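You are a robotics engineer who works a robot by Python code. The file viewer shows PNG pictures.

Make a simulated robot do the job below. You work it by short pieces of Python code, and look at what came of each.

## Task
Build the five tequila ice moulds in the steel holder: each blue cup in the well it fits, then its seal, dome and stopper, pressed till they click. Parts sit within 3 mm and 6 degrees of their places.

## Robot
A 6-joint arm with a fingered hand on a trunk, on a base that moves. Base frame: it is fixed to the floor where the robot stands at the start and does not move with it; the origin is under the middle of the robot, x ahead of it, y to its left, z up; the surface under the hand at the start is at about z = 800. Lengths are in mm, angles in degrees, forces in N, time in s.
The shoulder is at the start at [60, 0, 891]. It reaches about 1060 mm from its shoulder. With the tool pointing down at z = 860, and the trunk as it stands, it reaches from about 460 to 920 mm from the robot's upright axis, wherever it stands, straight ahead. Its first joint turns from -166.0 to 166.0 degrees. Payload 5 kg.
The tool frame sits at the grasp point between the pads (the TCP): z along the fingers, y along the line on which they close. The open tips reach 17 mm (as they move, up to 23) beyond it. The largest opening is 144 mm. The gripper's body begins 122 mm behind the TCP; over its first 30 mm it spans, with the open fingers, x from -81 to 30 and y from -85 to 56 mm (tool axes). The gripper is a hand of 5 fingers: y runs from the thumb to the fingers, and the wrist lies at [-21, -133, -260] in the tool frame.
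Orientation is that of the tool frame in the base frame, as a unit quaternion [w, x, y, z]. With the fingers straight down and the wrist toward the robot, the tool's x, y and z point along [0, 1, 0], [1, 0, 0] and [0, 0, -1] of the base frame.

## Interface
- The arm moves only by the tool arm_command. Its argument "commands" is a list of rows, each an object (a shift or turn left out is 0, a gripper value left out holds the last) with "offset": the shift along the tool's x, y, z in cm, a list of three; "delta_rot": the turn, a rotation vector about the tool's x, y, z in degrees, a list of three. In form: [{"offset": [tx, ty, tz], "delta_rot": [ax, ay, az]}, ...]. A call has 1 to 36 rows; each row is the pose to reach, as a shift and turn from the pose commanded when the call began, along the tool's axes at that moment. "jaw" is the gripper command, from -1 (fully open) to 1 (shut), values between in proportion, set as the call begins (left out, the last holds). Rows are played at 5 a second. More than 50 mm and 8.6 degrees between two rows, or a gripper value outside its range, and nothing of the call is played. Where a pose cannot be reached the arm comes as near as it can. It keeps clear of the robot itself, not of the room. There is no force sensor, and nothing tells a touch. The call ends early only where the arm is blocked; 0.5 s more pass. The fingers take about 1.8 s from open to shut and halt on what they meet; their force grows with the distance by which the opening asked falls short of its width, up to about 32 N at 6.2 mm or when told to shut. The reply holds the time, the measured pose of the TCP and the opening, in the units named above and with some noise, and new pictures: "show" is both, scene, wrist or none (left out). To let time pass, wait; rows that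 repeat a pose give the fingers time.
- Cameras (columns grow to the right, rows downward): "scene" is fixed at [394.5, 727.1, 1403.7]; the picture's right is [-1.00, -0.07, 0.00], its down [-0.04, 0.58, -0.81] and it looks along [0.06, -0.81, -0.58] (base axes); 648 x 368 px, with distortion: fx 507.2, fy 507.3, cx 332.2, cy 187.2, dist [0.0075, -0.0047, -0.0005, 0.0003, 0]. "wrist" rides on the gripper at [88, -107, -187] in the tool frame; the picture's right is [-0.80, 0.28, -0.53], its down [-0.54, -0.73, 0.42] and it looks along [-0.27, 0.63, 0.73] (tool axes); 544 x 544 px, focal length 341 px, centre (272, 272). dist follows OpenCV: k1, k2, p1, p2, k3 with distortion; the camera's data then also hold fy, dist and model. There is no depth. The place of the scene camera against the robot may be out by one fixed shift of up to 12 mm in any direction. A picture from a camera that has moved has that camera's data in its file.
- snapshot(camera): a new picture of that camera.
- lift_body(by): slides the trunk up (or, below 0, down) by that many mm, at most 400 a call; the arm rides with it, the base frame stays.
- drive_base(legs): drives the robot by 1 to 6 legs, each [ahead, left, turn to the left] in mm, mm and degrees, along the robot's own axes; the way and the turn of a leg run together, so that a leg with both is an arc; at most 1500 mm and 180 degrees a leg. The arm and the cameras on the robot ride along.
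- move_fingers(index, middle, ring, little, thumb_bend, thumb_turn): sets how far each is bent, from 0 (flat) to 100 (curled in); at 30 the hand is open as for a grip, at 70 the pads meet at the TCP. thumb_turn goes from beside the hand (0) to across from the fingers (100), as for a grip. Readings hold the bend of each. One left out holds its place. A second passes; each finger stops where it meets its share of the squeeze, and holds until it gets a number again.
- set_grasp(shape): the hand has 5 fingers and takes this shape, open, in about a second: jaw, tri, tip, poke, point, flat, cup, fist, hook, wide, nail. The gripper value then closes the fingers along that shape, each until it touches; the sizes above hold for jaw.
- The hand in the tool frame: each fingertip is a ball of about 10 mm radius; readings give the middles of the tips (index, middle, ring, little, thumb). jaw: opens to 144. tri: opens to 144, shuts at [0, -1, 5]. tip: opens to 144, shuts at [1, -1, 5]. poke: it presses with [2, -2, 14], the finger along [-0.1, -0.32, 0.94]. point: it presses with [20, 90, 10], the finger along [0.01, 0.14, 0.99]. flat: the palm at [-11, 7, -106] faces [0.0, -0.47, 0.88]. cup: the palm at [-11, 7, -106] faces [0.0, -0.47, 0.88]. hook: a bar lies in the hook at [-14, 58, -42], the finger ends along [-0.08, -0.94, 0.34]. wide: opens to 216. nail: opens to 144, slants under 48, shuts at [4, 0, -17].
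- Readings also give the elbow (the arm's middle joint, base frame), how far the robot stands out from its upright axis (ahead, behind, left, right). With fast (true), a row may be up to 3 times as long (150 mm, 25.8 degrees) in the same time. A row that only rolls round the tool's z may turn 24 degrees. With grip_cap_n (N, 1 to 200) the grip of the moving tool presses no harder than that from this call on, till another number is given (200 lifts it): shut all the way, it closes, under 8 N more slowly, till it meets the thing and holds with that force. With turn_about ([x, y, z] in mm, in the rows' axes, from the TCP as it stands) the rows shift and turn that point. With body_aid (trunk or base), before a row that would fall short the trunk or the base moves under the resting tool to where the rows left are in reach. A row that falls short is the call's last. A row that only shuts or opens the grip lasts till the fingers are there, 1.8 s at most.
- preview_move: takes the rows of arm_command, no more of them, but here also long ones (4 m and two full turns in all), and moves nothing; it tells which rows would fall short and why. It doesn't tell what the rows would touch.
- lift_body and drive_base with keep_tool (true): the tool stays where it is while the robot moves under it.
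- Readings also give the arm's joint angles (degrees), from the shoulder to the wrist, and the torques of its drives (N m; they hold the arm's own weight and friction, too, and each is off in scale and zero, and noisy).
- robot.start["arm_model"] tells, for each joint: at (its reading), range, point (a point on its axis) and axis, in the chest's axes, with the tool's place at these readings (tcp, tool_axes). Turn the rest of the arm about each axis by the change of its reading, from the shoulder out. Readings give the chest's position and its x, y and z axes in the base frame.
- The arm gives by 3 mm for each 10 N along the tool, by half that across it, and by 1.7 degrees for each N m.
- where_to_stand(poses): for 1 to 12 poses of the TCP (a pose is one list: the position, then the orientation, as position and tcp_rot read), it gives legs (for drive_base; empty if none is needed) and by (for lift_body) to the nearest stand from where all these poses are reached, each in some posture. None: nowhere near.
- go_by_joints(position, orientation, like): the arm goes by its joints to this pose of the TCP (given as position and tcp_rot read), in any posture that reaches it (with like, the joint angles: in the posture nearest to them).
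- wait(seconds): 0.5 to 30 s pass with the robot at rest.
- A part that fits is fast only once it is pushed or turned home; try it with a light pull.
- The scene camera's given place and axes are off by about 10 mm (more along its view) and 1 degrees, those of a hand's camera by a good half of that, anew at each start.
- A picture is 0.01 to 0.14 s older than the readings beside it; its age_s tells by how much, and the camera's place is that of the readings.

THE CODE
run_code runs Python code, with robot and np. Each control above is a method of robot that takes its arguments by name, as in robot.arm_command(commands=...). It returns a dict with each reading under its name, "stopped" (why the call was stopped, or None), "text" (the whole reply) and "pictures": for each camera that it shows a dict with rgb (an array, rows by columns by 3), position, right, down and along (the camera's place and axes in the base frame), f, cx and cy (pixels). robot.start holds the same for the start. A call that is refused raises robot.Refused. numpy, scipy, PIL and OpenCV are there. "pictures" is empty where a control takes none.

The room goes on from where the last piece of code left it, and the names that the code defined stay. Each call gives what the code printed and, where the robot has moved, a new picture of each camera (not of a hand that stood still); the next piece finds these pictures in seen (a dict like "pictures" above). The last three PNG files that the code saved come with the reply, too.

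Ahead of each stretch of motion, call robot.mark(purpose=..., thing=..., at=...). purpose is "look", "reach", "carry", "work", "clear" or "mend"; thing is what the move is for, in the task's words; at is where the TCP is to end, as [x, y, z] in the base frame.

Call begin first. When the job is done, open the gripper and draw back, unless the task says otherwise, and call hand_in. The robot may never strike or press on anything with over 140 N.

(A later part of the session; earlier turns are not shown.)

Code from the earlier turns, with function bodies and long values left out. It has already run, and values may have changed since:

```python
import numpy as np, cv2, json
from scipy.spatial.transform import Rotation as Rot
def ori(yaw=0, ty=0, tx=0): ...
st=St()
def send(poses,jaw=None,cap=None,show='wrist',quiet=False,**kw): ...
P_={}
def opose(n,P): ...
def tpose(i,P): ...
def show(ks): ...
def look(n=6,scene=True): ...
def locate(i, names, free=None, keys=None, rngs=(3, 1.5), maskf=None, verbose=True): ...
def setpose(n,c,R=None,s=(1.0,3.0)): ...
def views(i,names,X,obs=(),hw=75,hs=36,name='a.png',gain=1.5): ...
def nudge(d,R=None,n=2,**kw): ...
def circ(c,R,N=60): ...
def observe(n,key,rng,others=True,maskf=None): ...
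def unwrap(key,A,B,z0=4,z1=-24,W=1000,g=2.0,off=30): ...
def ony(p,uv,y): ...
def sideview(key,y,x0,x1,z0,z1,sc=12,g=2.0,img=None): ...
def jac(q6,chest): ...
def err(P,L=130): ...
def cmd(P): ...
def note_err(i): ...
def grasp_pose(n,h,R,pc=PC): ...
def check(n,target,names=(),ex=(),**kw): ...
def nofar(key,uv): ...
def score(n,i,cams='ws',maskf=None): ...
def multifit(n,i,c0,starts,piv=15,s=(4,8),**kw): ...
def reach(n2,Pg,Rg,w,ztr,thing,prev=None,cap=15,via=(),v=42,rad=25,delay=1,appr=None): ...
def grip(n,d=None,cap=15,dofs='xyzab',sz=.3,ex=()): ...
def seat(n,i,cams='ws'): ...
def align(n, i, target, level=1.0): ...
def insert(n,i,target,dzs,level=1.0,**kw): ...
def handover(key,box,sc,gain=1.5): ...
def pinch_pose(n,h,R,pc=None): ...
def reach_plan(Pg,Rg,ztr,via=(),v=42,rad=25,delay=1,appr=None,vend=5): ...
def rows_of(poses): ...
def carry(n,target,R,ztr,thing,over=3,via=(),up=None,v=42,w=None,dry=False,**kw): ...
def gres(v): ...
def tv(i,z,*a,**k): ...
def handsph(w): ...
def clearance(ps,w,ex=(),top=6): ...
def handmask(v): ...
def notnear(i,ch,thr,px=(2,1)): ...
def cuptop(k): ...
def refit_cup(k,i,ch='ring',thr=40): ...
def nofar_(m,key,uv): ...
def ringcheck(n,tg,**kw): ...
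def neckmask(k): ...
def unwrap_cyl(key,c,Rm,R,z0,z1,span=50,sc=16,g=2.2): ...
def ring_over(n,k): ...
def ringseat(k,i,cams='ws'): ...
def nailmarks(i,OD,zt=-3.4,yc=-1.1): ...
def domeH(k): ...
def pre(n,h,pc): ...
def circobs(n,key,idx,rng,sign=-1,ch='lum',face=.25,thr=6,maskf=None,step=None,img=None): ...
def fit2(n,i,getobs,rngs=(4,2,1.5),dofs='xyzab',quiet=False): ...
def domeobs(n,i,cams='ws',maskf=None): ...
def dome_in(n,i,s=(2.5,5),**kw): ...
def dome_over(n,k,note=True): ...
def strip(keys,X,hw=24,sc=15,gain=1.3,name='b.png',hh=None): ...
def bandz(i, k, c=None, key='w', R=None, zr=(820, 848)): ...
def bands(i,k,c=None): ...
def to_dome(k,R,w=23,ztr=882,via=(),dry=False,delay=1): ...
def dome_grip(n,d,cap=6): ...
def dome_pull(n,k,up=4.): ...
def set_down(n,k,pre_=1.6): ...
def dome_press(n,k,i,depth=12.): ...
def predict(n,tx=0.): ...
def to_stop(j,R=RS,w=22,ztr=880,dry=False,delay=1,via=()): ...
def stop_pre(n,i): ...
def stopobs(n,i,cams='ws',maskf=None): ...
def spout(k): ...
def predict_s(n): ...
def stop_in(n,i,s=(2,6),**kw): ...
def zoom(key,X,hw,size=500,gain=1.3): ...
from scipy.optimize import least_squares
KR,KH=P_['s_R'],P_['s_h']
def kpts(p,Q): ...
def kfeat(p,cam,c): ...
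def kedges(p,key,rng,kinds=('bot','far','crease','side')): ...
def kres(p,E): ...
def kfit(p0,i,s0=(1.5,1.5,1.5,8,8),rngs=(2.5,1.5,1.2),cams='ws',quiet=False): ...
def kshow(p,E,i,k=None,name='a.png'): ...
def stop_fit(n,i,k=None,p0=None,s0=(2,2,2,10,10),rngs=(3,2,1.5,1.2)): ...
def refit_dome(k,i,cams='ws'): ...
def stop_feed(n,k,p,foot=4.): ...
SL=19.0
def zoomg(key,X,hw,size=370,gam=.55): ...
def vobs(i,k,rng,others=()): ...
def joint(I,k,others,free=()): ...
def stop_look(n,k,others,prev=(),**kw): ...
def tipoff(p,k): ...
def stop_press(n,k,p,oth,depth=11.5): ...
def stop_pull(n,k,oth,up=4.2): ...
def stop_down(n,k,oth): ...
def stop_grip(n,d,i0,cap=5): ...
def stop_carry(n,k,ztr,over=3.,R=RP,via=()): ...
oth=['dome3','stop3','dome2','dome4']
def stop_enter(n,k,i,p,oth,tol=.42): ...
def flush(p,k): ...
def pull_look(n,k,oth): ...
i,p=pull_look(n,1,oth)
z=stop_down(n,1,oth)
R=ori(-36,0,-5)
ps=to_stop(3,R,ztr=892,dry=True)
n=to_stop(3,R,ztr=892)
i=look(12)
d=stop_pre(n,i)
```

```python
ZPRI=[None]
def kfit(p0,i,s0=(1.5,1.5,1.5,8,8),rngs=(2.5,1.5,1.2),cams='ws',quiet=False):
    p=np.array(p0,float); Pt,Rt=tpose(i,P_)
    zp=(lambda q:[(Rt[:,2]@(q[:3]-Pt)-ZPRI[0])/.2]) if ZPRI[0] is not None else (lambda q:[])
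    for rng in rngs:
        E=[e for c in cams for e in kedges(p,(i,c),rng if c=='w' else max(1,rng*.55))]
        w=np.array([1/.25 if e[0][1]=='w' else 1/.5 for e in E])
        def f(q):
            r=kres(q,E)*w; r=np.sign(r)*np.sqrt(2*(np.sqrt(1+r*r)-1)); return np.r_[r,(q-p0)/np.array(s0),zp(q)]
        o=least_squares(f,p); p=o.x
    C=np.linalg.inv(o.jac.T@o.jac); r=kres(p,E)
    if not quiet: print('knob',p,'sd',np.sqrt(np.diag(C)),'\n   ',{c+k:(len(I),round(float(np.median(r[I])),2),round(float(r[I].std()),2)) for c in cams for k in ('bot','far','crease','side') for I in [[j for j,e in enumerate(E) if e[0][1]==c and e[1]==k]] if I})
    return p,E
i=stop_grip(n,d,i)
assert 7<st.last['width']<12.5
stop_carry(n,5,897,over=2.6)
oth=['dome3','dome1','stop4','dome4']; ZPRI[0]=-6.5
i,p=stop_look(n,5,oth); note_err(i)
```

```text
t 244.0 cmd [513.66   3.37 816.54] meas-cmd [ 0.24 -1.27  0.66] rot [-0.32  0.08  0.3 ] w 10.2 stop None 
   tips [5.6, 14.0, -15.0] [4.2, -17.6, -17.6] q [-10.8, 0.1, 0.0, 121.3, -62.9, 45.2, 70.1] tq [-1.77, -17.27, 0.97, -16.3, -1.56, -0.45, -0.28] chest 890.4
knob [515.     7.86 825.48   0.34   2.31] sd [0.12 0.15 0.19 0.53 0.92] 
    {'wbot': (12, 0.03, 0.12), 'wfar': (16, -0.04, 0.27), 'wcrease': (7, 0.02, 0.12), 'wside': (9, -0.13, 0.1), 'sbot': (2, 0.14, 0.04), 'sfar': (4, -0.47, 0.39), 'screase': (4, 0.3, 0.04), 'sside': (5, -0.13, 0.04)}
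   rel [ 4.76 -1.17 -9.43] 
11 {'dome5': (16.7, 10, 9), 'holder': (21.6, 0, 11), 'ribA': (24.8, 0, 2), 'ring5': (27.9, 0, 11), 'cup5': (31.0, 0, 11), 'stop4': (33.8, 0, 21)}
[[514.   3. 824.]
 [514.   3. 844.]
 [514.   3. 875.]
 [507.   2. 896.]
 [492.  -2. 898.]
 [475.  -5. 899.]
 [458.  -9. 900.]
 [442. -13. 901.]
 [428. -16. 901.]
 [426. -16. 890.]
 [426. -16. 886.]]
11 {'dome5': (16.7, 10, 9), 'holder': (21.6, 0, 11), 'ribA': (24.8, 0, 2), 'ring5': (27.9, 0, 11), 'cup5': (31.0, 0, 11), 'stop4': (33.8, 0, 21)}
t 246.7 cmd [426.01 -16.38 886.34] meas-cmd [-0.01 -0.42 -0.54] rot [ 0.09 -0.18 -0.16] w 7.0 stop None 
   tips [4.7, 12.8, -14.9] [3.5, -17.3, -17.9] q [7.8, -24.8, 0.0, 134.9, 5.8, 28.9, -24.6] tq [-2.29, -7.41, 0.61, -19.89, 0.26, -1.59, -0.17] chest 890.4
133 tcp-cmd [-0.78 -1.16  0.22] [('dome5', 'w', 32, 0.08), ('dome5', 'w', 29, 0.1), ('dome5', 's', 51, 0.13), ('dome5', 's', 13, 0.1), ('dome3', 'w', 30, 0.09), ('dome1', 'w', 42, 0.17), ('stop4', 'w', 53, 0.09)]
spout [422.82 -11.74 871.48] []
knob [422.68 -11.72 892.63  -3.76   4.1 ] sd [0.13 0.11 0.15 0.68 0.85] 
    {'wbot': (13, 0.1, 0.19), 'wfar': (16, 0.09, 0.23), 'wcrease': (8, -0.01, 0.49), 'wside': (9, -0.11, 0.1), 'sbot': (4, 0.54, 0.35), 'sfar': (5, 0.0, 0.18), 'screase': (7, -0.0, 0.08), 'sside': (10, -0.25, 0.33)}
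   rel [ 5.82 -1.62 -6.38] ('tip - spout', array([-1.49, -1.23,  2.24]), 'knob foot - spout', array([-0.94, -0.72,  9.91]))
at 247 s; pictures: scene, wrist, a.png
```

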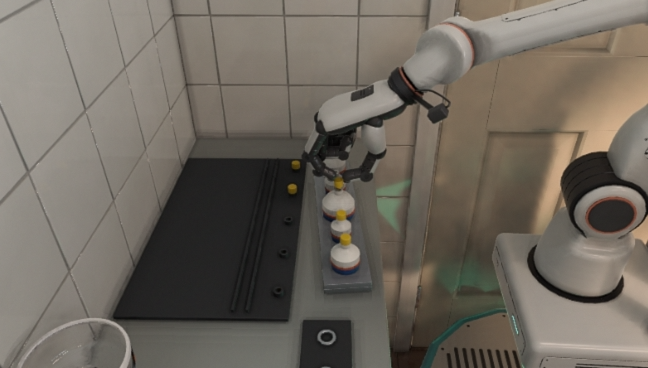

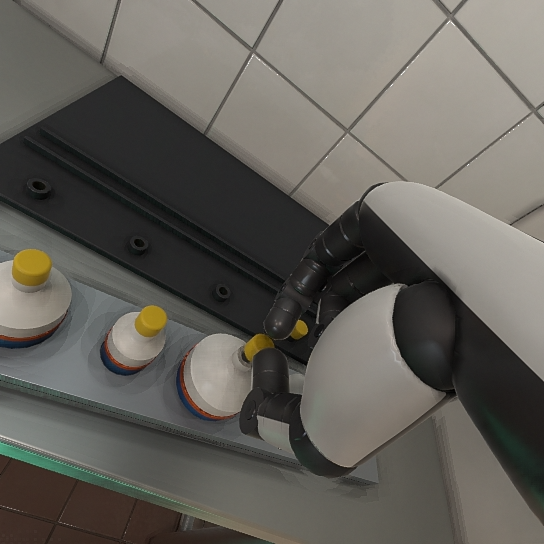

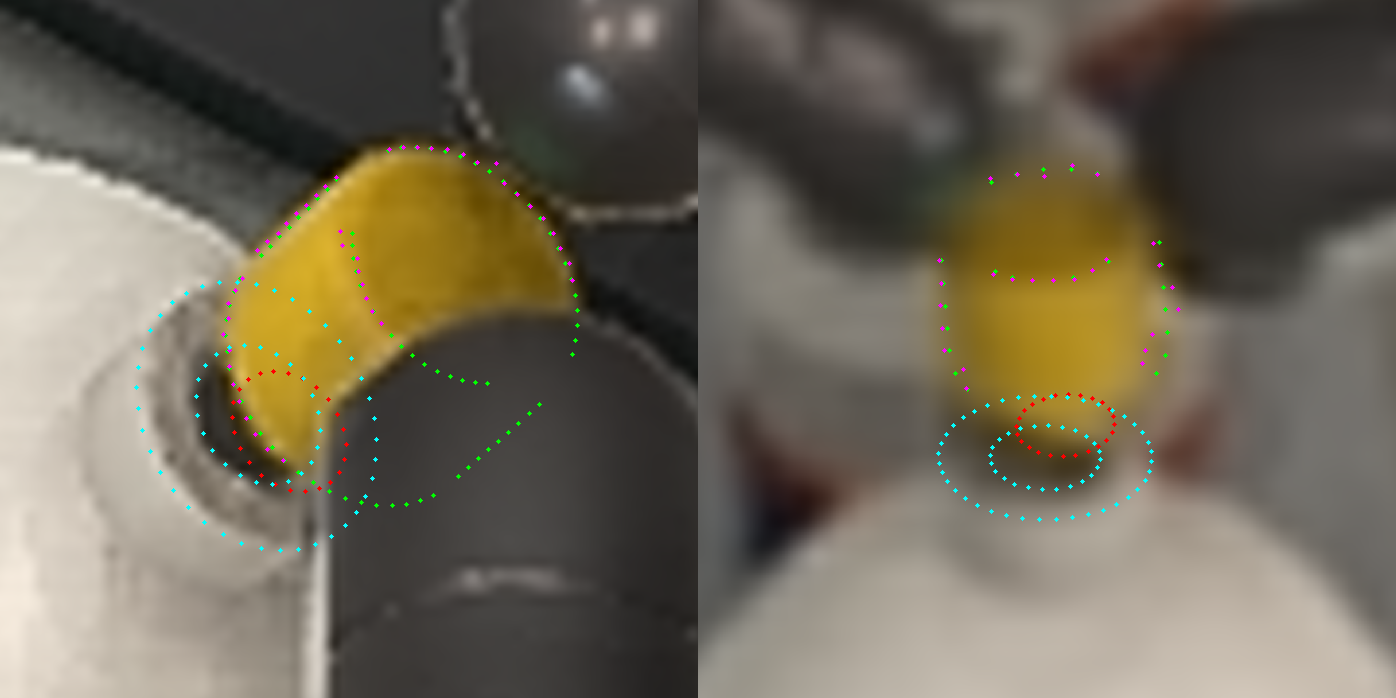

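```python
def stop_level(n,k,i,p,oth,lv=.8):
    Pt,Rt=tpose(i,P_); tip=kpts(p,np.array([[0,0,-SL]]))[0]; dR=Rot.from_rotvec(-lv*np.radians([p[3],p[4],0])).as_matrix()
    Pn=spout(k)+[0,0,min(1.7,tip[2]-spout(k)[2])]+dR@(Pt-tip); P=st.P+Pn-Pt
    robot.mark(purpose='carry',thing='stopper %s'%n[-1],at=[float(x) for x in P])
    nudge(P-st.P,dR@st.R,n=2,quiet=True); return stop_look(n,k,oth,prev=[i])
i,p=stop_level(n,5,i,p,oth)
i,p,ok=stop_enter(n,5,i,p,oth,tol=.5); print(ok)
```

```text
133 tcp-cmd [-0.76 -1.14  0.18] [('dome5', 'w', 32, 0.06), ('dome5', 'w', 28, 0.09), ('dome5', 's', 51, 0.13), ('dome5', 's', 13, 0.1), ('dome3', 'w', 30, 0.09), ('dome1', 'w', 42, 0.17), ('stop4', 'w', 53, 0.09)]
134 tcp-cmd [-0.61 -0.94  0.15] [('dome5', 'w', 30, 0.09), ('dome5', 'w', 30, 0.1), ('dome5', 's', 50, 0.12), ('dome5', 's', 13, 0.1), ('dome3', 'w', 35, 0.08), ('dome1', 'w', 42, 0.2), ('stop4', 'w', 62, 0.14)]
spout [422.82 -11.66 871.5 ] []
knob [423.37 -10.92 892.07  -0.14   0.92] sd [0.14 0.1  0.15 0.63 0.88] 
    {'wbot': (12, 0.09, 0.2), 'wfar': (16, 0.01, 0.19), 'wcrease': (8, -0.07, 0.28), 'wside': (9, -0.01, 0.14), 'sbot': (3, 0.39, 0.25), 'sfar': (5, 0.31, 0.41), 'screase': (7, 0.21, 0.1), 'sside': (8, -0.5, 0.49)}
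   rel [ 6.15 -1.55 -6.3 ] ('tip - spout', array([0.25, 0.7 , 1.57]), 'knob foot - spout', array([0.37, 0.72, 9.28]))
134 tcp-cmd [-0.58 -0.93  0.15] [('dome5', 'w', 30, 0.08), ('dome5', 'w', 30, 0.1), ('dome5', 's', 50, 0.13), ('dome5', 's', 13, 0.1), ('dome3', 'w', 35, 0.08), ('dome1', 'w', 42, 0.19), ('stop4', 'w', 62, 0.14)]
135 tcp-cmd [-0.91 -1.67  0.48] [('dome5', 'w', 33, 0.12), ('dome5', 'w', 31, 0.01), ('dome5', 's', 50, 0.12), ('dome5', 's', 13, 0.1), ('dome3', 'w', 32, 0.13), ('dome1', 'w', 37, 0.21), ('stop4', 'w', 64, 0.11)]
spout [422.85 -11.67 871.51] []
knob [422.78 -12.24 892.1   -1.03   1.52] sd [0.14 0.1  0.15 0.69 0.89] 
    {'wbot': (13, 0.1, 0.21), 'wfar': (16, 0.05, 0.18), 'wcrease': (8, -0.06, 0.27), 'wside': (9, -0.21, 0.23), 'sbot': (4, 0.3, 0.14), 'sfar': (5, -0.09, 0.5), 'screase': (7, -0.1, 0.09), 'sside': (10, -0.15, 0.3)}
   rel [ 6.25 -1.55 -6.41] ('tip - spout', array([-0.57, -0.91,  1.61]), 'knob foot - spout', array([-0.37, -0.77,  9.31]))
135 tcp-cmd [-0.9  -1.69  0.55] [('dome5', 'w', 33, 0.12), ('dome5', 'w', 31, 0.01), ('dome5', 's', 50, 0.14), ('dome5', 's', 13, 0.1), ('dome3', 'w', 32, 0.11), ('dome1', 'w', 37, 0.21), ('stop4', 'w', 64, 0.11)]
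136 tcp-cmd [-1.41 -2.55  0.99] [('dome5', 'w', 34, 0.08), ('dome5', 'w', 29, 0.09), ('dome5', 's', 50, 0.13), ('dome5', 's', 13, 0.1), ('dome3', 'w', 34, 0.13), ('dome1', 'w', 39, 0.18), ('stop4', 'w', 64, 0.09)]
spout [422.89 -11.72 871.51] []
knob [422.85 -12.2  892.21  -1.18   1.68] sd [0.14 0.1  0.15 0.68 0.88] 
    {'wbot': (13, 0.1, 0.2), 'wfar': (16, 0.08, 0.19), 'wcrease': (8, -0.07, 0.26), 'wside': (9, -0.24, 0.25), 'sbot': (4, 0.39, 0.18), 'sfar': (5, -0.09, 0.42), 'screase': (7, -0.1, 0.08), 'sside': (10, -0.11, 0.31)}
   rel [ 6.25 -1.55 -6.41] ('tip - spout', array([-0.6 , -0.88,  1.71]), 'knob foot - spout', array([-0.37, -0.72,  9.42]))
not centred
False
at 249 s; pictures: scene, wrist, a.png
```

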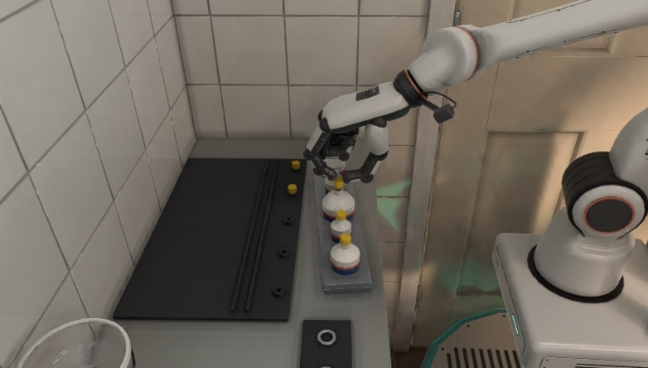

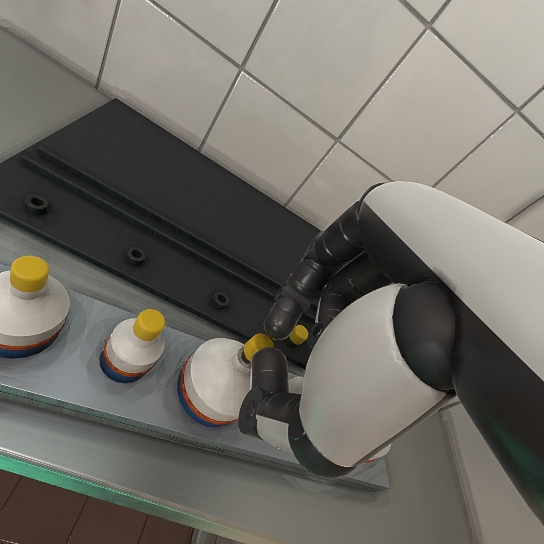

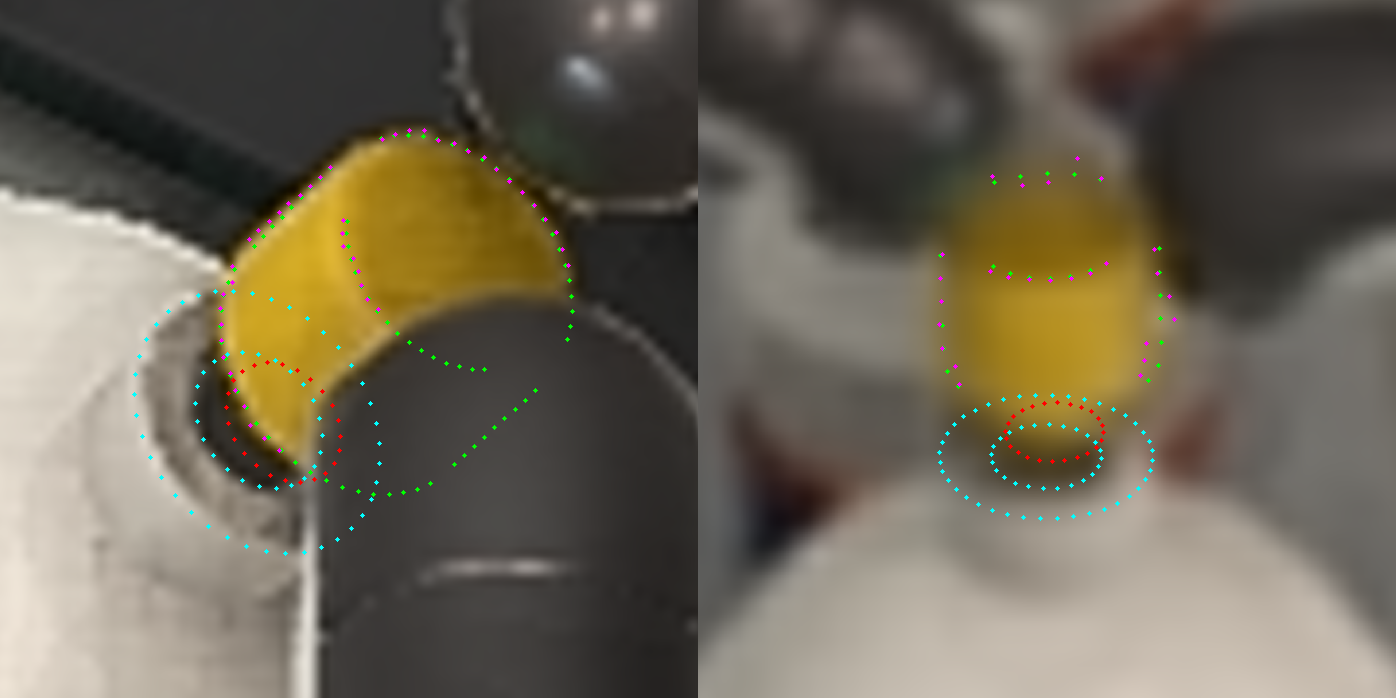

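```python
for L in st.log[-4:]:
    r=L['r']; print(r['time_s'],L['P'],np.array(r['position'])-L['P'],r['joint angles'],r['joint torques'])
i,p=stop_look(n,5,oth,prev=[i])
```

```text
246.7 [426.01 -16.38 886.34] [-0.01 -0.42 -0.54] [7.8, -24.8, 0.0, 134.9, 5.8, 28.9, -24.6] [-2.29, -7.41, 0.61, -19.89, 0.26, -1.59, -0.17]
247.6 [426.77 -15.82 885.75] [ 0.53 -1.58  0.75] [10.4, -26.0, 0.0, 137.4, 19.4, 26.1, -35.7] [-1.73, -6.92, 0.35, -19.58, 0.52, -1.36, -0.17]
248.2 [426.53 -16.52 885.37] [ 0.77 -1.38  2.03] [10.6, -26.1, 0.0, 137.6, 19.9, 26.0, -36.2] [-1.61, -7.04, 0.85, -19.27, 0.7, -1.25, -0.29]
248.5 [427.1  -15.61 884.97] [ 0.3  -2.09  2.43] [10.5, -26.1, 0.0, 137.6, 19.9, 25.9, -36.1] [-2.48, -6.9, 0.33, -18.95, 0.57, -1.51, -0.21]
136 tcp-cmd [-1.41 -2.55  1.  ] [('dome5', 'w', 34, 0.08), ('dome5', 'w', 29, 0.1), ('dome5', 's', 50, 0.13), ('dome5', 's', 13, 0.2), ('dome3', 'w', 34, 0.13), ('dome1', 'w', 39, 0.18), ('stop4', 'w', 64, 0.09)]
137 tcp-cmd [-1.4  -2.55  1.  ] [('dome5', 'w', 34, 0.08), ('dome5', 'w', 29, 0.0), ('dome5', 's', 50, 0.13), ('dome5', 's', 13, 0.2), ('dome3', 'w', 34, 0.14), ('dome1', 'w', 39, 0.18), ('stop4', 'w', 64, 0.1)]
spout [422.9  -11.73 871.51] []
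knob [422.87 -12.2  892.22  -1.25   1.86] sd [0.14 0.1  0.15 0.67 0.87] 
    {'wbot': (13, 0.1, 0.2), 'wfar': (17, 0.07, 0.17), 'wcrease': (8, -0.07, 0.23), 'wside': (9, -0.24, 0.24), 'sbot': (4, 0.35, 0.18), 'sfar': (5, -0.09, 0.44), 'screase': (7, -0.1, 0.09), 'sside': (10, -0.1, 0.31)}
   rel [ 6.26 -1.54 -6.4 ] ('tip - spout', array([-0.64, -0.88,  1.72]), 'knob foot - spout', array([-0.39, -0.71,  9.43]))
at 249 s; pictures: a.png
```

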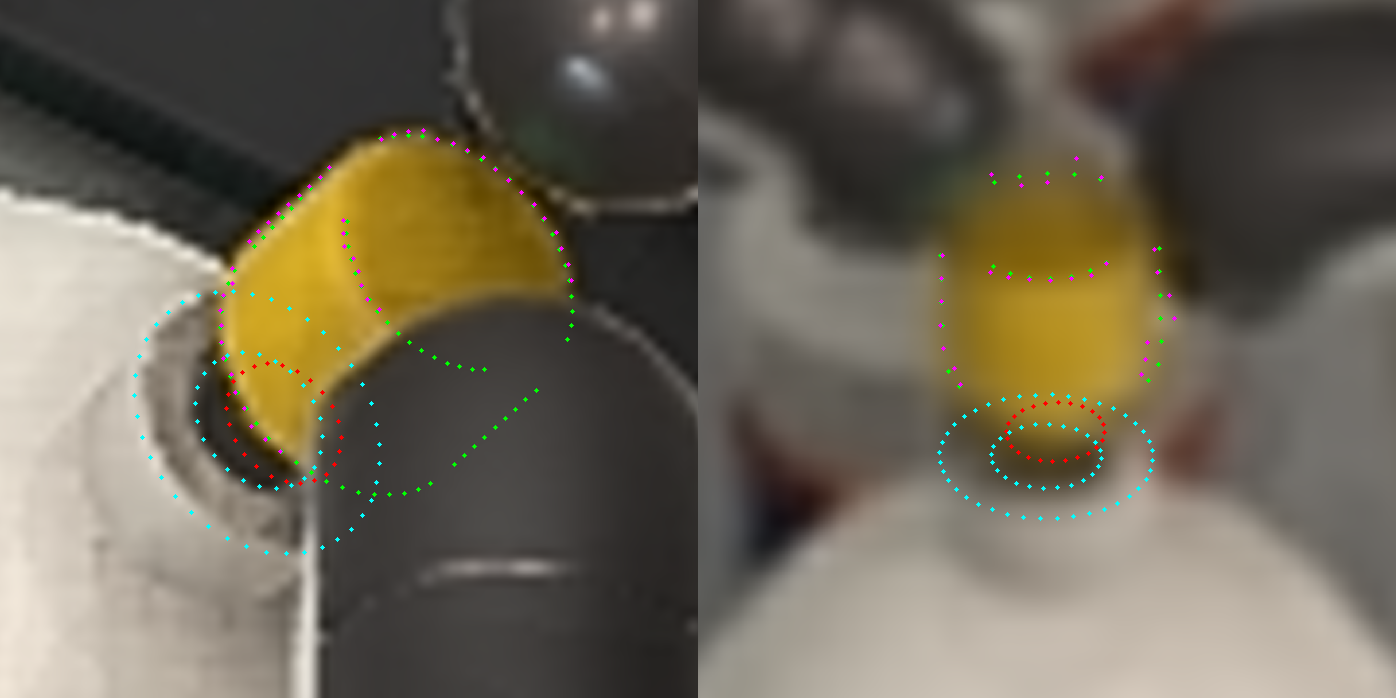

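```python
send([(st.P+[0,0,-.25],st.R),(st.P+[0,0,-.5],st.R)])
i,p=stop_look(n,5,oth,prev=[i])
```

```text
t 249.0 cmd [427.1  -15.61 884.47] meas-cmd [ 0.4  -1.49  1.03] rot [-0.08 -0.07 -0.03] w 7.0 stop None 
   tips [4.7, 12.8, -14.9] [3.5, -17.3, -17.9] q [10.4, -26.0, 0.0, 137.6, 19.8, 25.8, -35.9] tq [-2.53, -6.76, 0.76, -18.84, 0.53, -1.4, -0.15] chest 890.4
137 tcp-cmd [-1.43 -2.54  0.97] [('dome5', 'w', 34, 0.08), ('dome5', 'w', 29, 0.09), ('dome5', 's', 50, 0.13), ('dome5', 's', 13, 0.1), ('dome3', 'w', 34, 0.12), ('dome1', 'w', 39, 0.18), ('stop4', 'w', 64, 0.1)]
138 tcp-cmd [-1.15 -1.93  0.68] [('dome5', 'w', 33, 0.12), ('dome5', 'w', 30, 0.09), ('dome5', 's', 50, 0.14), ('dome5', 's', 13, 0.1), ('dome3', 'w', 33, 0.12), ('dome1', 'w', 40, 0.18), ('stop4', 'w', 63, 0.1)]
spout [422.86 -11.7  871.51] []
knob [423.03 -11.69 891.38   0.33   0.44] sd [0.14 0.1  0.15 0.63 0.87] 
    {'wbot': (13, 0.09, 0.41), 'wfar': (16, 0.0, 0.17), 'wcrease': (8, -0.07, 0.31), 'wside': (9, -0.01, 0.11), 'sbot': (3, 0.3, 0.21), 'sfar': (5, 0.1, 0.37), 'screase': (7, 0.19, 0.13), 'sside': (8, -0.0, 0.36)}
   rel [ 6.15 -1.62 -6.4 ] ('tip - spout', array([0.03, 0.12, 0.87]), 'knob foot - spout', array([0.09, 0.08, 8.58]))
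at 249 s; pictures: scene, wrist, a.png
```

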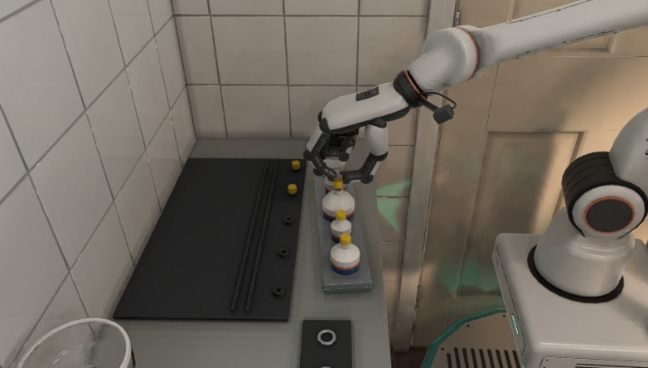

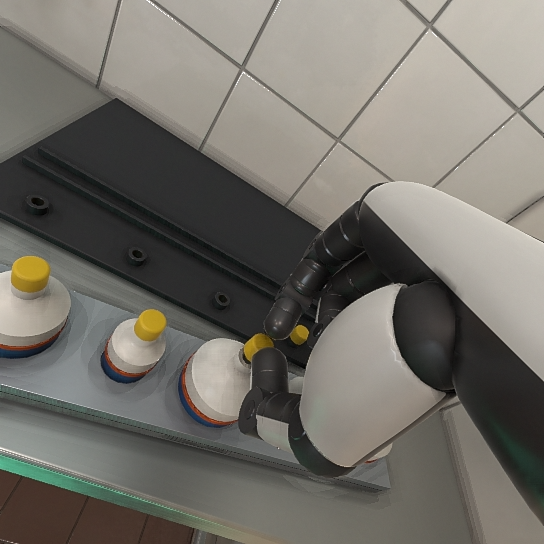

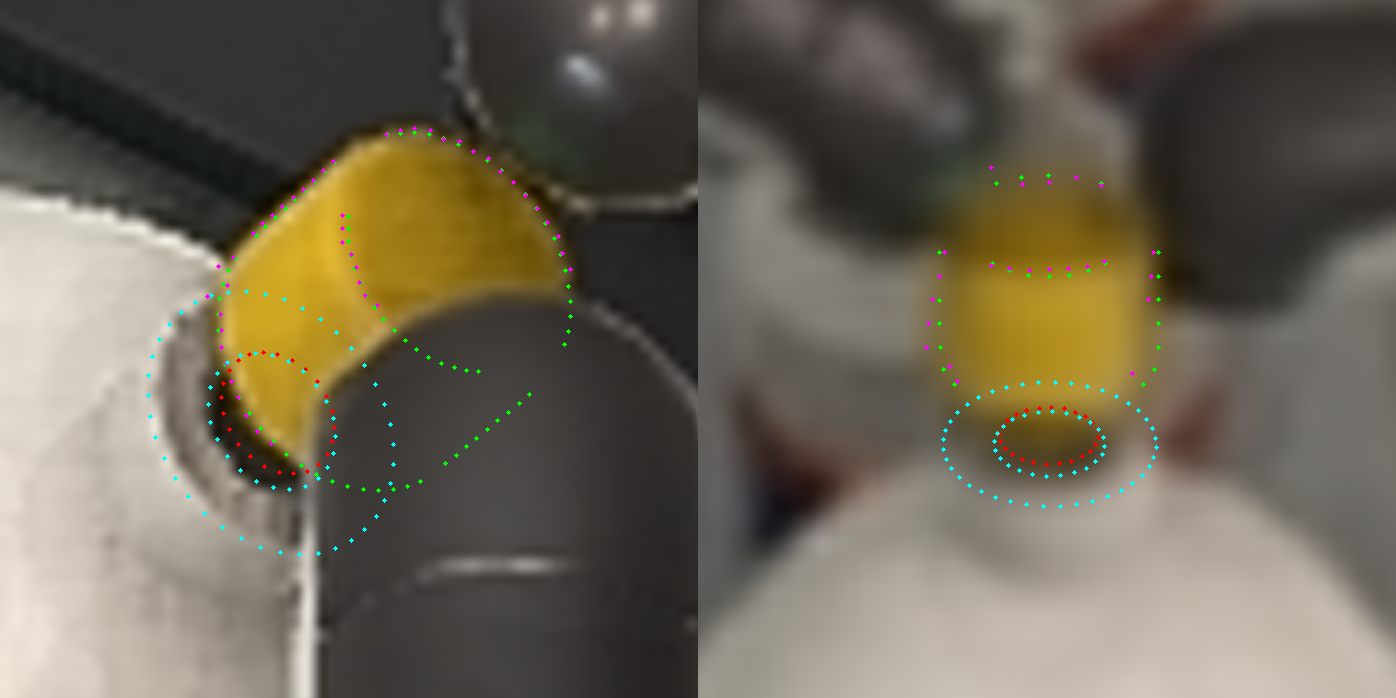

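```python
i,p,ok=stop_enter(n,5,i,p,oth,tol=.5); print(ok)
if ok:
    ZPRI[0]=None
    i,p=stop_press(n,5,p,oth)
    if flush(p,5): i,p=stop_pull(n,5,oth,up=4.3)
```

```text
t 249.7 cmd [427.06 -15.68 880.2 ] meas-cmd [ 0.04 -2.42  0.4 ] rot [-0.09 -0.08  0.05] w 7.1 stop None 
   tips [4.7, 12.8, -14.9] [3.5, -17.3, -17.9] q [10.4, -25.7, 0.0, 138.0, 20.9, 25.0, -36.8] tq [-1.94, -7.88, 0.59, -19.81, 0.61, -1.47, -0.34] chest 890.3
139 tcp-cmd [-1.   -2.05  0.31] [('dome5', 'w', 31, 0.06), ('dome5', 'w', 28, 0.1), ('dome5', 's', 47, 0.19), ('dome5', 's', 13, 0.1), ('dome3', 'w', 34, 0.12), ('dome1', 'w', 43, 0.18), ('stop4', 'w', 59, 0.12)]
spout [423.24 -11.88 871.52] []
knob [423.26 -11.79 886.76  -0.04   1.63] sd [0.14 0.11 0.15 0.67 0.87] 
    {'wbot': (10, 0.13, 0.36), 'wfar': (16, 0.03, 0.2), 'wcrease': (8, -0.11, 0.29), 'wside': (9, 0.06, 0.33), 'sbot': (3, 0.37, 0.59), 'sfar': (5, 0.29, 0.27), 'screase': (7, 0.09, 0.1), 'sside': (8, -0.0, 0.21)}
   rel [ 6.25 -1.5  -6.39] ('tip - spout', array([-0.52,  0.07, -3.75]), 'knob foot - spout', array([-0.3 ,  0.08,  3.96]))
True
t 251.1 cmd [426.55 -15.06 864.74] meas-cmd [ 0.15 -2.44  9.96] rot [-0.14 -0.81 -0.22] w 10.4 stop None 
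   tips [5.3, 13.1, -16.7] [2.3, -17.9, -19.1] q [10.4, -25.4, 0.0, 139.0, 23.9, 23.2, -38.7] tq [-2.6, 1.26, 0.05, -8.09, -0.3, 0.26, -0.66] chest 889.5
140 tcp-cmd [ 0.21 -2.56 10.02] [('dome5', 'w', 32, 0.11), ('dome5', 'w', 28, 0.05), ('dome5', 's', 42, 0.1), ('dome5', 's', 13, 0.2), ('dome3', 'w', 37, 0.08), ('dome1', 'w', 41, 0.21), ('stop4', 'w', 60, 0.1), ('dome4', 'w', 12, 0.08)]
spout [423.09 -11.56 871.46] []
knob [423.66 -11.58 883.04  -0.31   0.95] sd [0.22 0.12 0.25 0.58 0.78] 
    {'wbot': (13, 0.08, 0.09), 'wfar': (18, 0.09, 0.29), 'wcrease': (10, -0.05, 0.39), 'wside': (7, -0.02, 0.22), 'sbot': (4, 0.3, 0.36), 'sfar': (5, 0.21, 0.08), 'screase': (7, 0.2, 0.09), 'sside': (10, -0.3, 0.13)}
   rel [ 6.46 -1.3  -8.44] ('tip - spout', array([ 0.26, -0.12, -7.42]), 'knob foot - spout', array([ 0.38, -0.08,  0.29]))
t 252.2 cmd [427.04 -15.76 880.54] meas-cmd [-0.04 -2.04  0.76] rot [-0.23 -0.08 -0.13] w 6.2 stop None 
   tips [4.7, 12.4, -15.5] [3.6, -16.9, -17.2] q [10.3, -25.8, 0.0, 138.0, 20.6, 25.0, -36.3] tq [-2.05, -7.49, 0.22, -19.5, 0.73, -1.56, -0.24] chest 890.1
view 141 tcp [426.43 -17.02 881.12] -cmd [-0.61 -1.26  0.58] rot [-0.19 -0.07 -0.06] ['dome3', 'dome1', 'stop4'] med 0.13
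dome5 at [423.76 -11.53 835.92] tilt [-1.49  0.11] sd [0.2  0.17 0.26 0.59 0.36] [('w', 34, -0.03, 0.09), ('w', 28, -0.0, 0.1), ('s', 38, 0.04, 0.1), ('s', 13, -0.1, 0.1)]
dome rose 3.3725484748675854
141  | w: seal/cup edge 828.8 dome edge 835.0 gap 6.2 | s: seal/cup edge 828.2 dome edge 846.6 gap 18.4
knob [423.9  -10.45 886.9   -2.12   1.48] sd [0.23 0.13 0.27 0.55 0.83] 
    {'wbot': (13, 0.1, 0.11), 'wfar': (16, 0.06, 0.18), 'wcrease': (8, -0.0, 0.13), 'wside': (9, -0.09, 0.15), 'sbot': (3, 0.5, 0.22), 'sfar': (5, 0.3, 0.54), 'screase': (7, 0.0, 0.18), 'sside': (9, -0.0, 0.42)}
   rel [ 6.85 -1.35 -5.85] ('tip - spout', array([-0.42, -0.63, -6.91]), 'knob foot - spout', array([-0.22, -0.35,  0.79]))
at 252 s; pictures: scene, wrist, a.png, b.png
```

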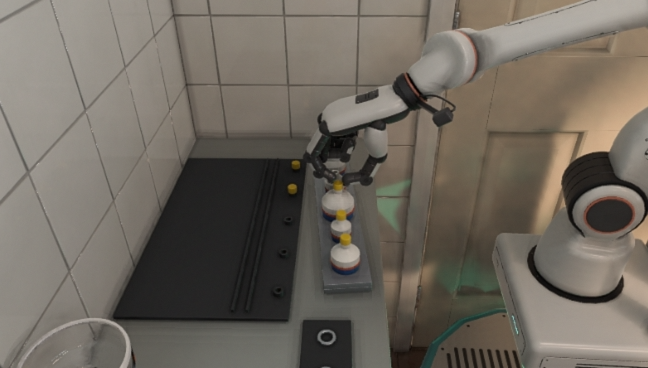

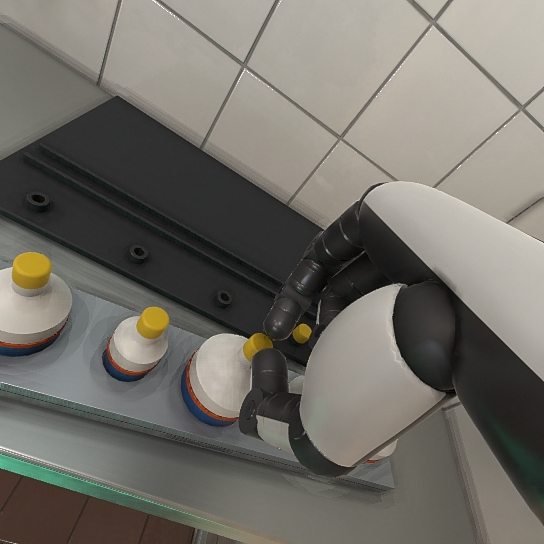

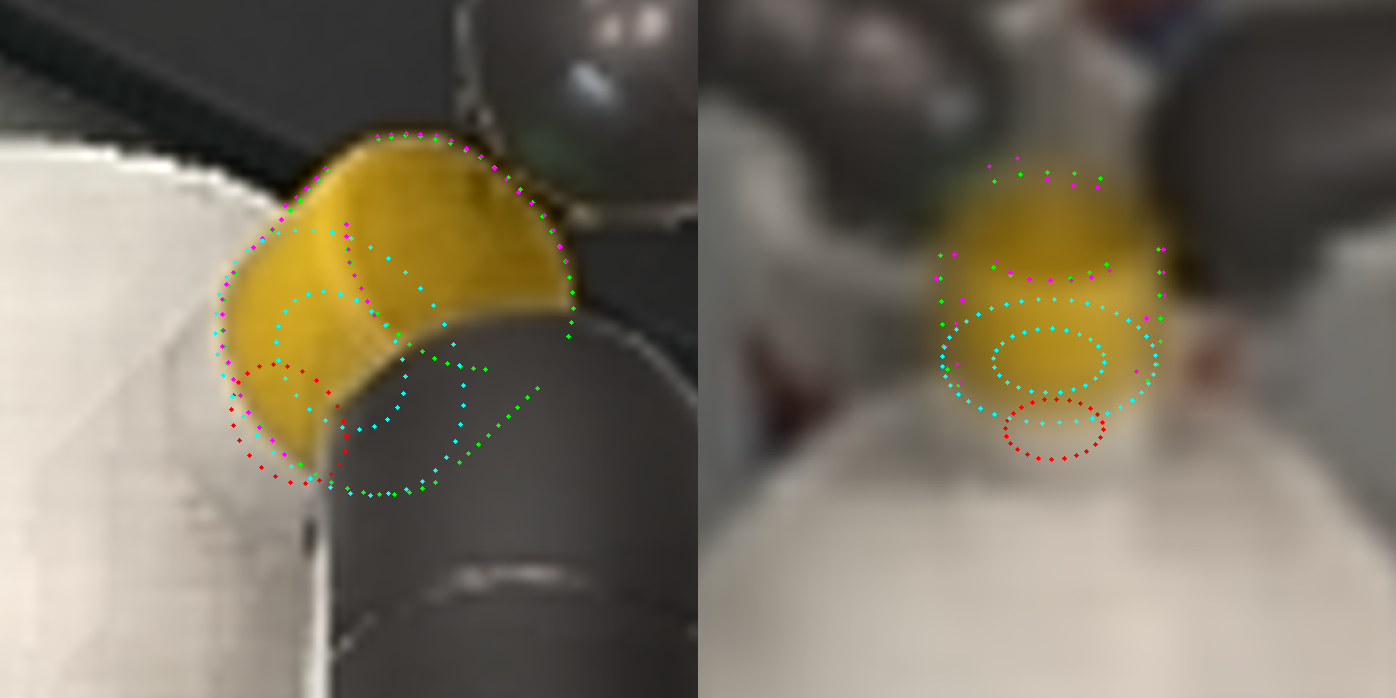

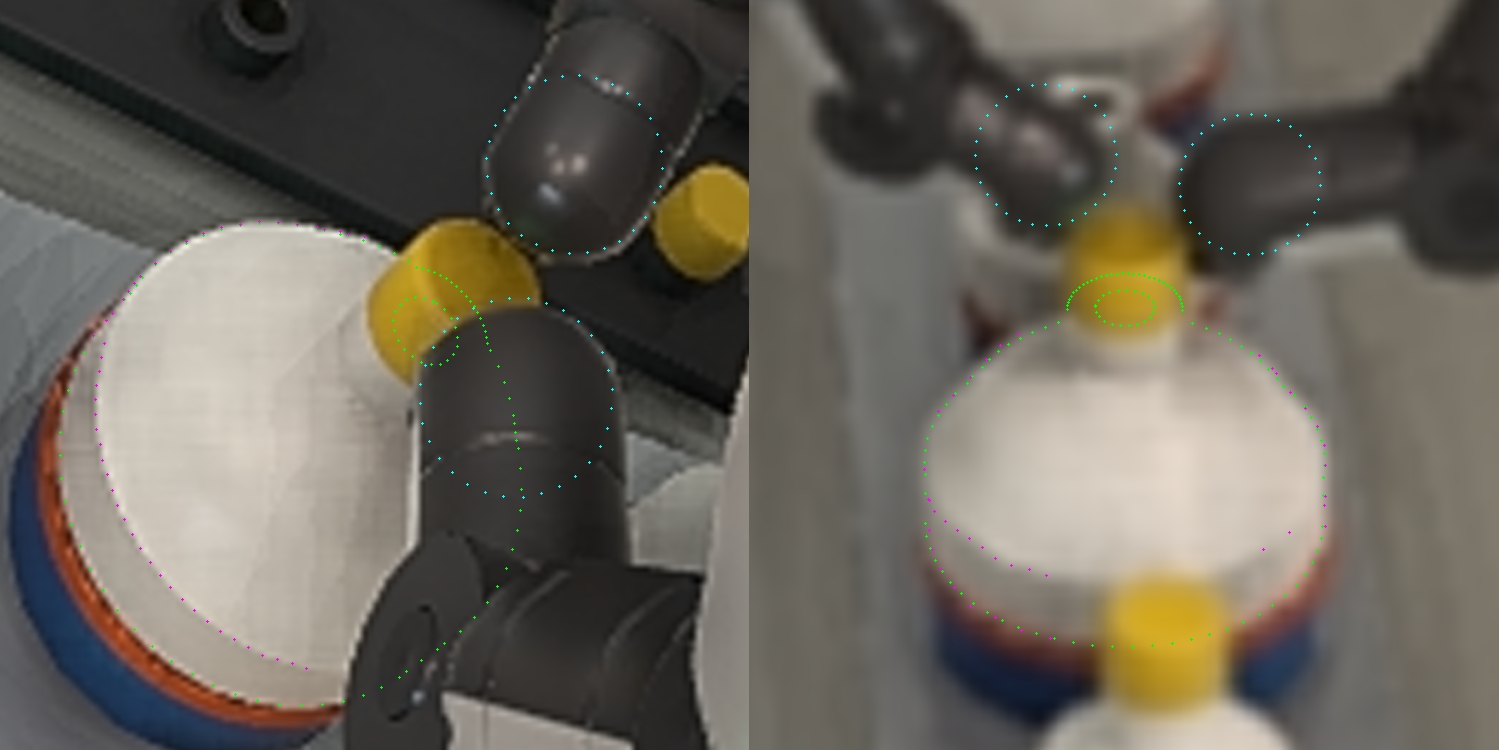

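```python
z=stop_down(n,5,oth); print(z); assert abs(z-832.7)<1.1
R=ori(-49,0,-5)
ps=to_stop(4,R,ztr=901,dry=True); print(np.array([p for p,_ in ps]).round(0))
n=to_stop(4,R,ztr=901)
i=look(12); d=stop_pre(n,i); views(i,[n],opose(n,P_)[0]-[0,0,6],hw=50,hs=24,gain=1.6)
```

```text
t 252.8 cmd [427.04 -15.76 875.87] meas-cmd [ 0.86 -0.44  2.23] rot [-0.25 -0.08  0.03] w 6.2 stop None 
   tips [3.7, 13.7, -15.1] [3.6, -16.9, -17.2] q [10.2, -25.5, 0.0, 138.3, 21.3, 24.4, -36.7] tq [-2.02, -7.17, 0.29, -18.46, 0.7, -0.96, -0.34] chest 890.2
view 142 tcp [427.05 -16.8  878.06] -cmd [ 0.01 -1.04  2.19] rot [-0.27 -0.09 -0.03] ['dome3', 'dome1', 'stop4', 'dome4'] med 0.12
dome5 at [423.93 -11.38 833.23] tilt [-1.5   0.61] sd [0.2  0.19 0.24 0.61 0.36] [('w', 32, -0.05, 0.08), ('w', 27, -0.01, 0.1), ('s', 41, -0.05, 0.09), ('s', 13, -0.1, 0.1)]
833.2328640379066
15 {'holder': (12.4, 11, 11), 'stop3': (17.7, 0, 9), 'dome4': (18.4, 11, 23), 'ribA': (18.7, 11, 2), 'ring5': (25.7, 11, 11), 'cup4': (25.8, 11, 23)}
[[427. -16. 876.]
 [427. -16. 883.]
 [428. -17. 898.]
 [436. -23. 901.]
 [448. -32. 901.]
 [460. -40. 901.]
 [471. -49. 901.]
 [483. -58. 901.]
 [494. -67. 901.]
 [506. -76. 901.]
 [515. -83. 895.]
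 [517. -84. 863.]
 [517. -84. 836.]
 [517. -84. 821.]
 [517. -84. 816.]]
15 {'holder': (12.4, 11, 11), 'stop3': (17.7, 0, 9), 'dome4': (18.4, 11, 23), 'ribA': (18.7, 11, 2), 'ring5': (25.7, 11, 11), 'cup4': (25.8, 11, 23)}
t 257.3 cmd [516.85 -84.   816.32] meas-cmd [ 0.25 -1.2   1.08] rot [-0.29  0.05  0.14] w 22.9 stop None 
   tips [4.0, 21.9, -15.8] [3.7, -21.4, -17.6] q [-2.5, 2.6, 0.0, 118.4, -64.3, 49.3, 72.8] tq [-1.8, -18.76, 0.22, -17.57, -1.87, -0.3, -0.31] chest 890.2
view 143 tcp [517.05 -85.2  816.92] -cmd [ 0.21 -1.2   0.6 ] rot [-0.2  -0.04  0.1 ] ['stop4'] med 0.07
shift wanted [-0.88  0.4  -0.47] tool [-0.4  -0.92  0.39]
at 257 s; pictures: scene, wrist, a.png
```

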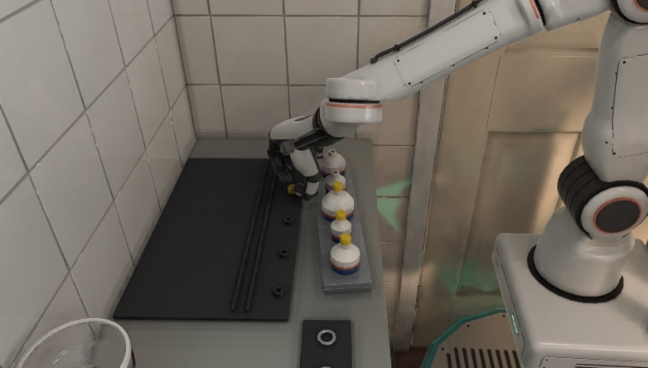

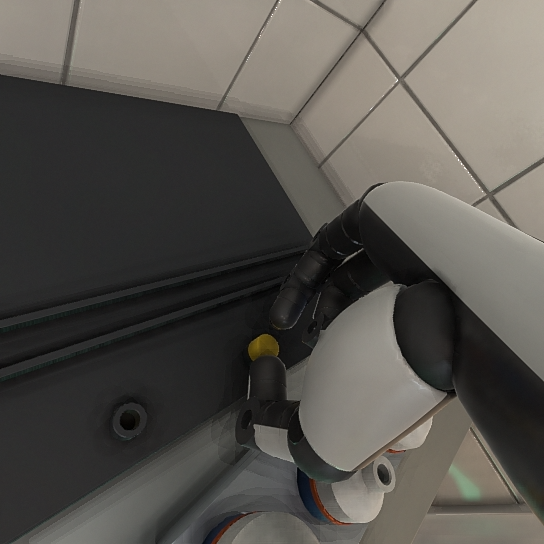

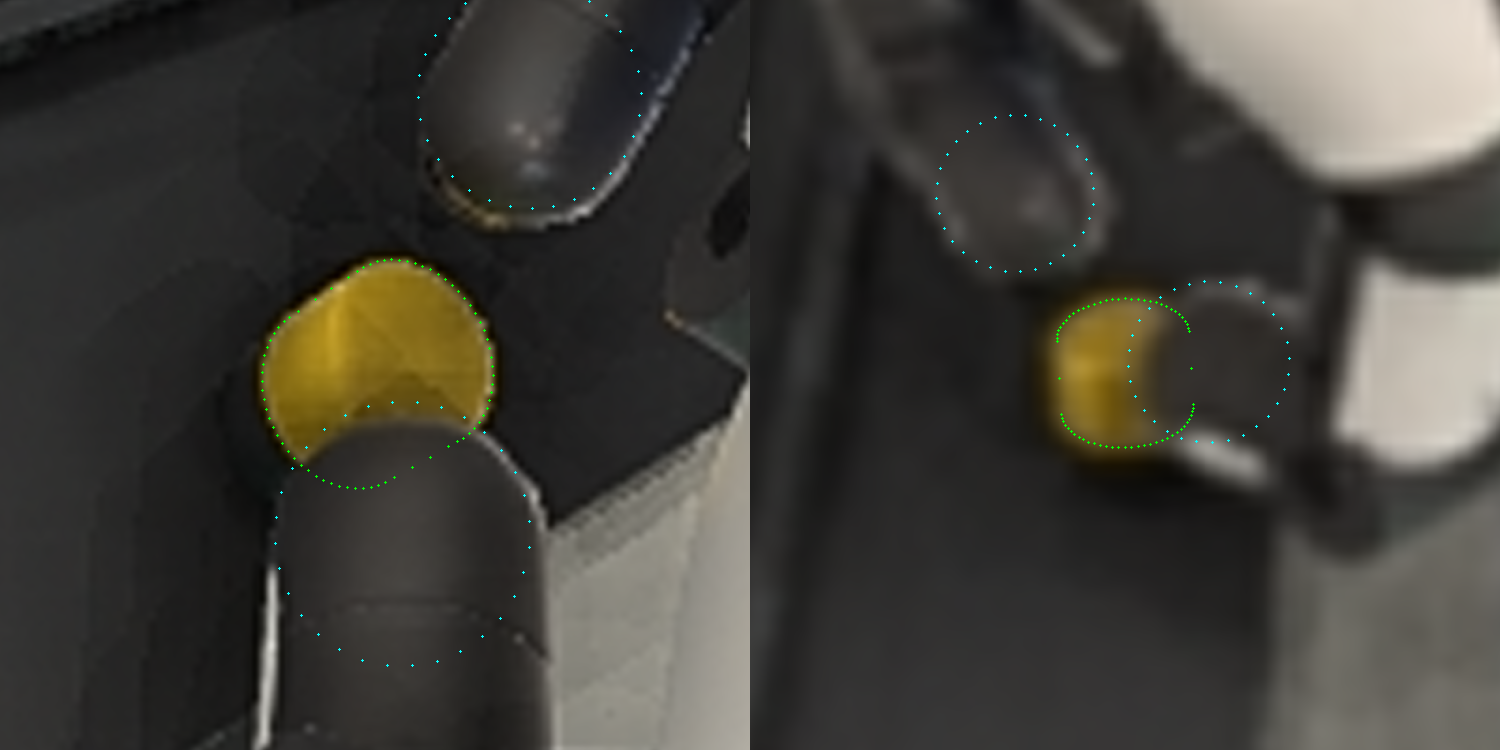

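```python
RP=ori(0,0,-9.8)
i=stop_grip(n,np.zeros(3),i)
assert 7<st.last['width']<12.5
stop_carry(n,2,890,over=2.6,R=RP)
oth=['dome5','dome1','dome3','stop5']; ZPRI[0]=-6.45
i,p=stop_look(n,2,oth); note_err(i)
```

```text
t 258.6 cmd [516.85 -84.   816.32] meas-cmd [ 0.15 -0.7   2.78] rot [-0.25 -0.05  0.15] w 10.0 stop None 
   tips [4.8, 12.9, -17.2] [2.8, -17.9, -17.8] q [-2.5, 2.5, 0.0, 118.4, -64.3, 49.3, 72.7] tq [-1.42, -17.15, 0.82, -16.55, -1.67, -0.37, -0.22] chest 890.2
knob [518.96 -80.39 825.45   2.09   2.19] sd [0.1  0.17 0.19 0.98 0.91] 
    {'wbot': (14, -0.05, 0.17), 'wfar': (16, -0.01, 0.33), 'wcrease': (4, 0.06, 0.23), 'wside': (9, -0.08, 0.1), 'sbot': (2, -0.1, 0.01), 'screase': (4, 0.22, 0.11), 'sside': (5, -0.32, 0.13)}
   rel [ 4.59 -1.6  -8.72] 
13 {'dome2': (16.1, 12, 9), 'holder': (20.6, 0, 11), 'dome4': (22.6, 0, 23), 'ribA': (26.7, 0, 2), 'ring2': (31.0, 0, 11), 'cup4': (31.5, 0, 23)}
[[517. -84. 824.]
 [517. -84. 843.]
 [517. -84. 873.]
 [512. -84. 890.]
 [501. -84. 890.]
 [490. -84. 891.]
 [479. -84. 891.]
 [468. -84. 891.]
 [458. -85. 891.]
 [447. -85. 892.]
 [438. -85. 891.]
 [437. -85. 881.]
 [437. -85. 877.]]
13 {'dome2': (16.1, 12, 9), 'holder': (20.6, 0, 11), 'dome4': (22.6, 0, 23), 'ribA': (26.7, 0, 2), 'ring2': (31.0, 0, 11), 'cup4': (31.5, 0, 23)}
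t 261.7 cmd [436.61 -84.79 876.94] meas-cmd [-0.11 -0.11  0.46] rot [-0.14  0.06 -0.26] w 8.7 stop None 
   tips [3.8, 13.9, -16.0] [2.2, -16.7, -17.5] q [20.1, -20.0, 0.0, 133.1, 26.7, 30.2, -53.3] tq [-2.63, -9.19, 0.16, -18.97, 0.82, -0.93, -0.17] chest 890.2
145 tcp-cmd [-0.98 -0.75  0.05] [('dome2', 'w', 40, 0.11), ('dome2', 'w', 24, 0.1), ('dome2', 's', 40, 0.15), ('dome2', 's', 6, 0.0), ('dome2', 'w', 8, 0.1), ('dome5', 'w', 56, 0.17), ('dome1', 'w', 17, 0.42), ('stop5', 'w', 15, 0.05)]
spout [433.27 -80.81 862.23] []
knob [434.02 -81.09 883.41  -2.12   1.15] sd [0.14 0.1  0.15 0.57 0.85] 
    {'wbot': (12, 0.02, 0.22), 'wfar': (16, 0.01, 0.2), 'wcrease': (8, -0.02, 0.24), 'wside': (9, -0.08, 0.08), 'sbot': (3, 0.1, 0.4), 'sfar': (5, -0.01, 0.1), 'screase': (7, 0.09, 0.07), 'sside': (9, 0.1, 0.44)}
   rel [ 4.42 -0.52 -6.63] ('tip - spout', array([ 0.37, -0.98,  2.2 ]), 'knob foot - spout', array([ 0.52, -0.69,  9.9 ]))
at 262 s; pictures: scene, wrist, a.png
```

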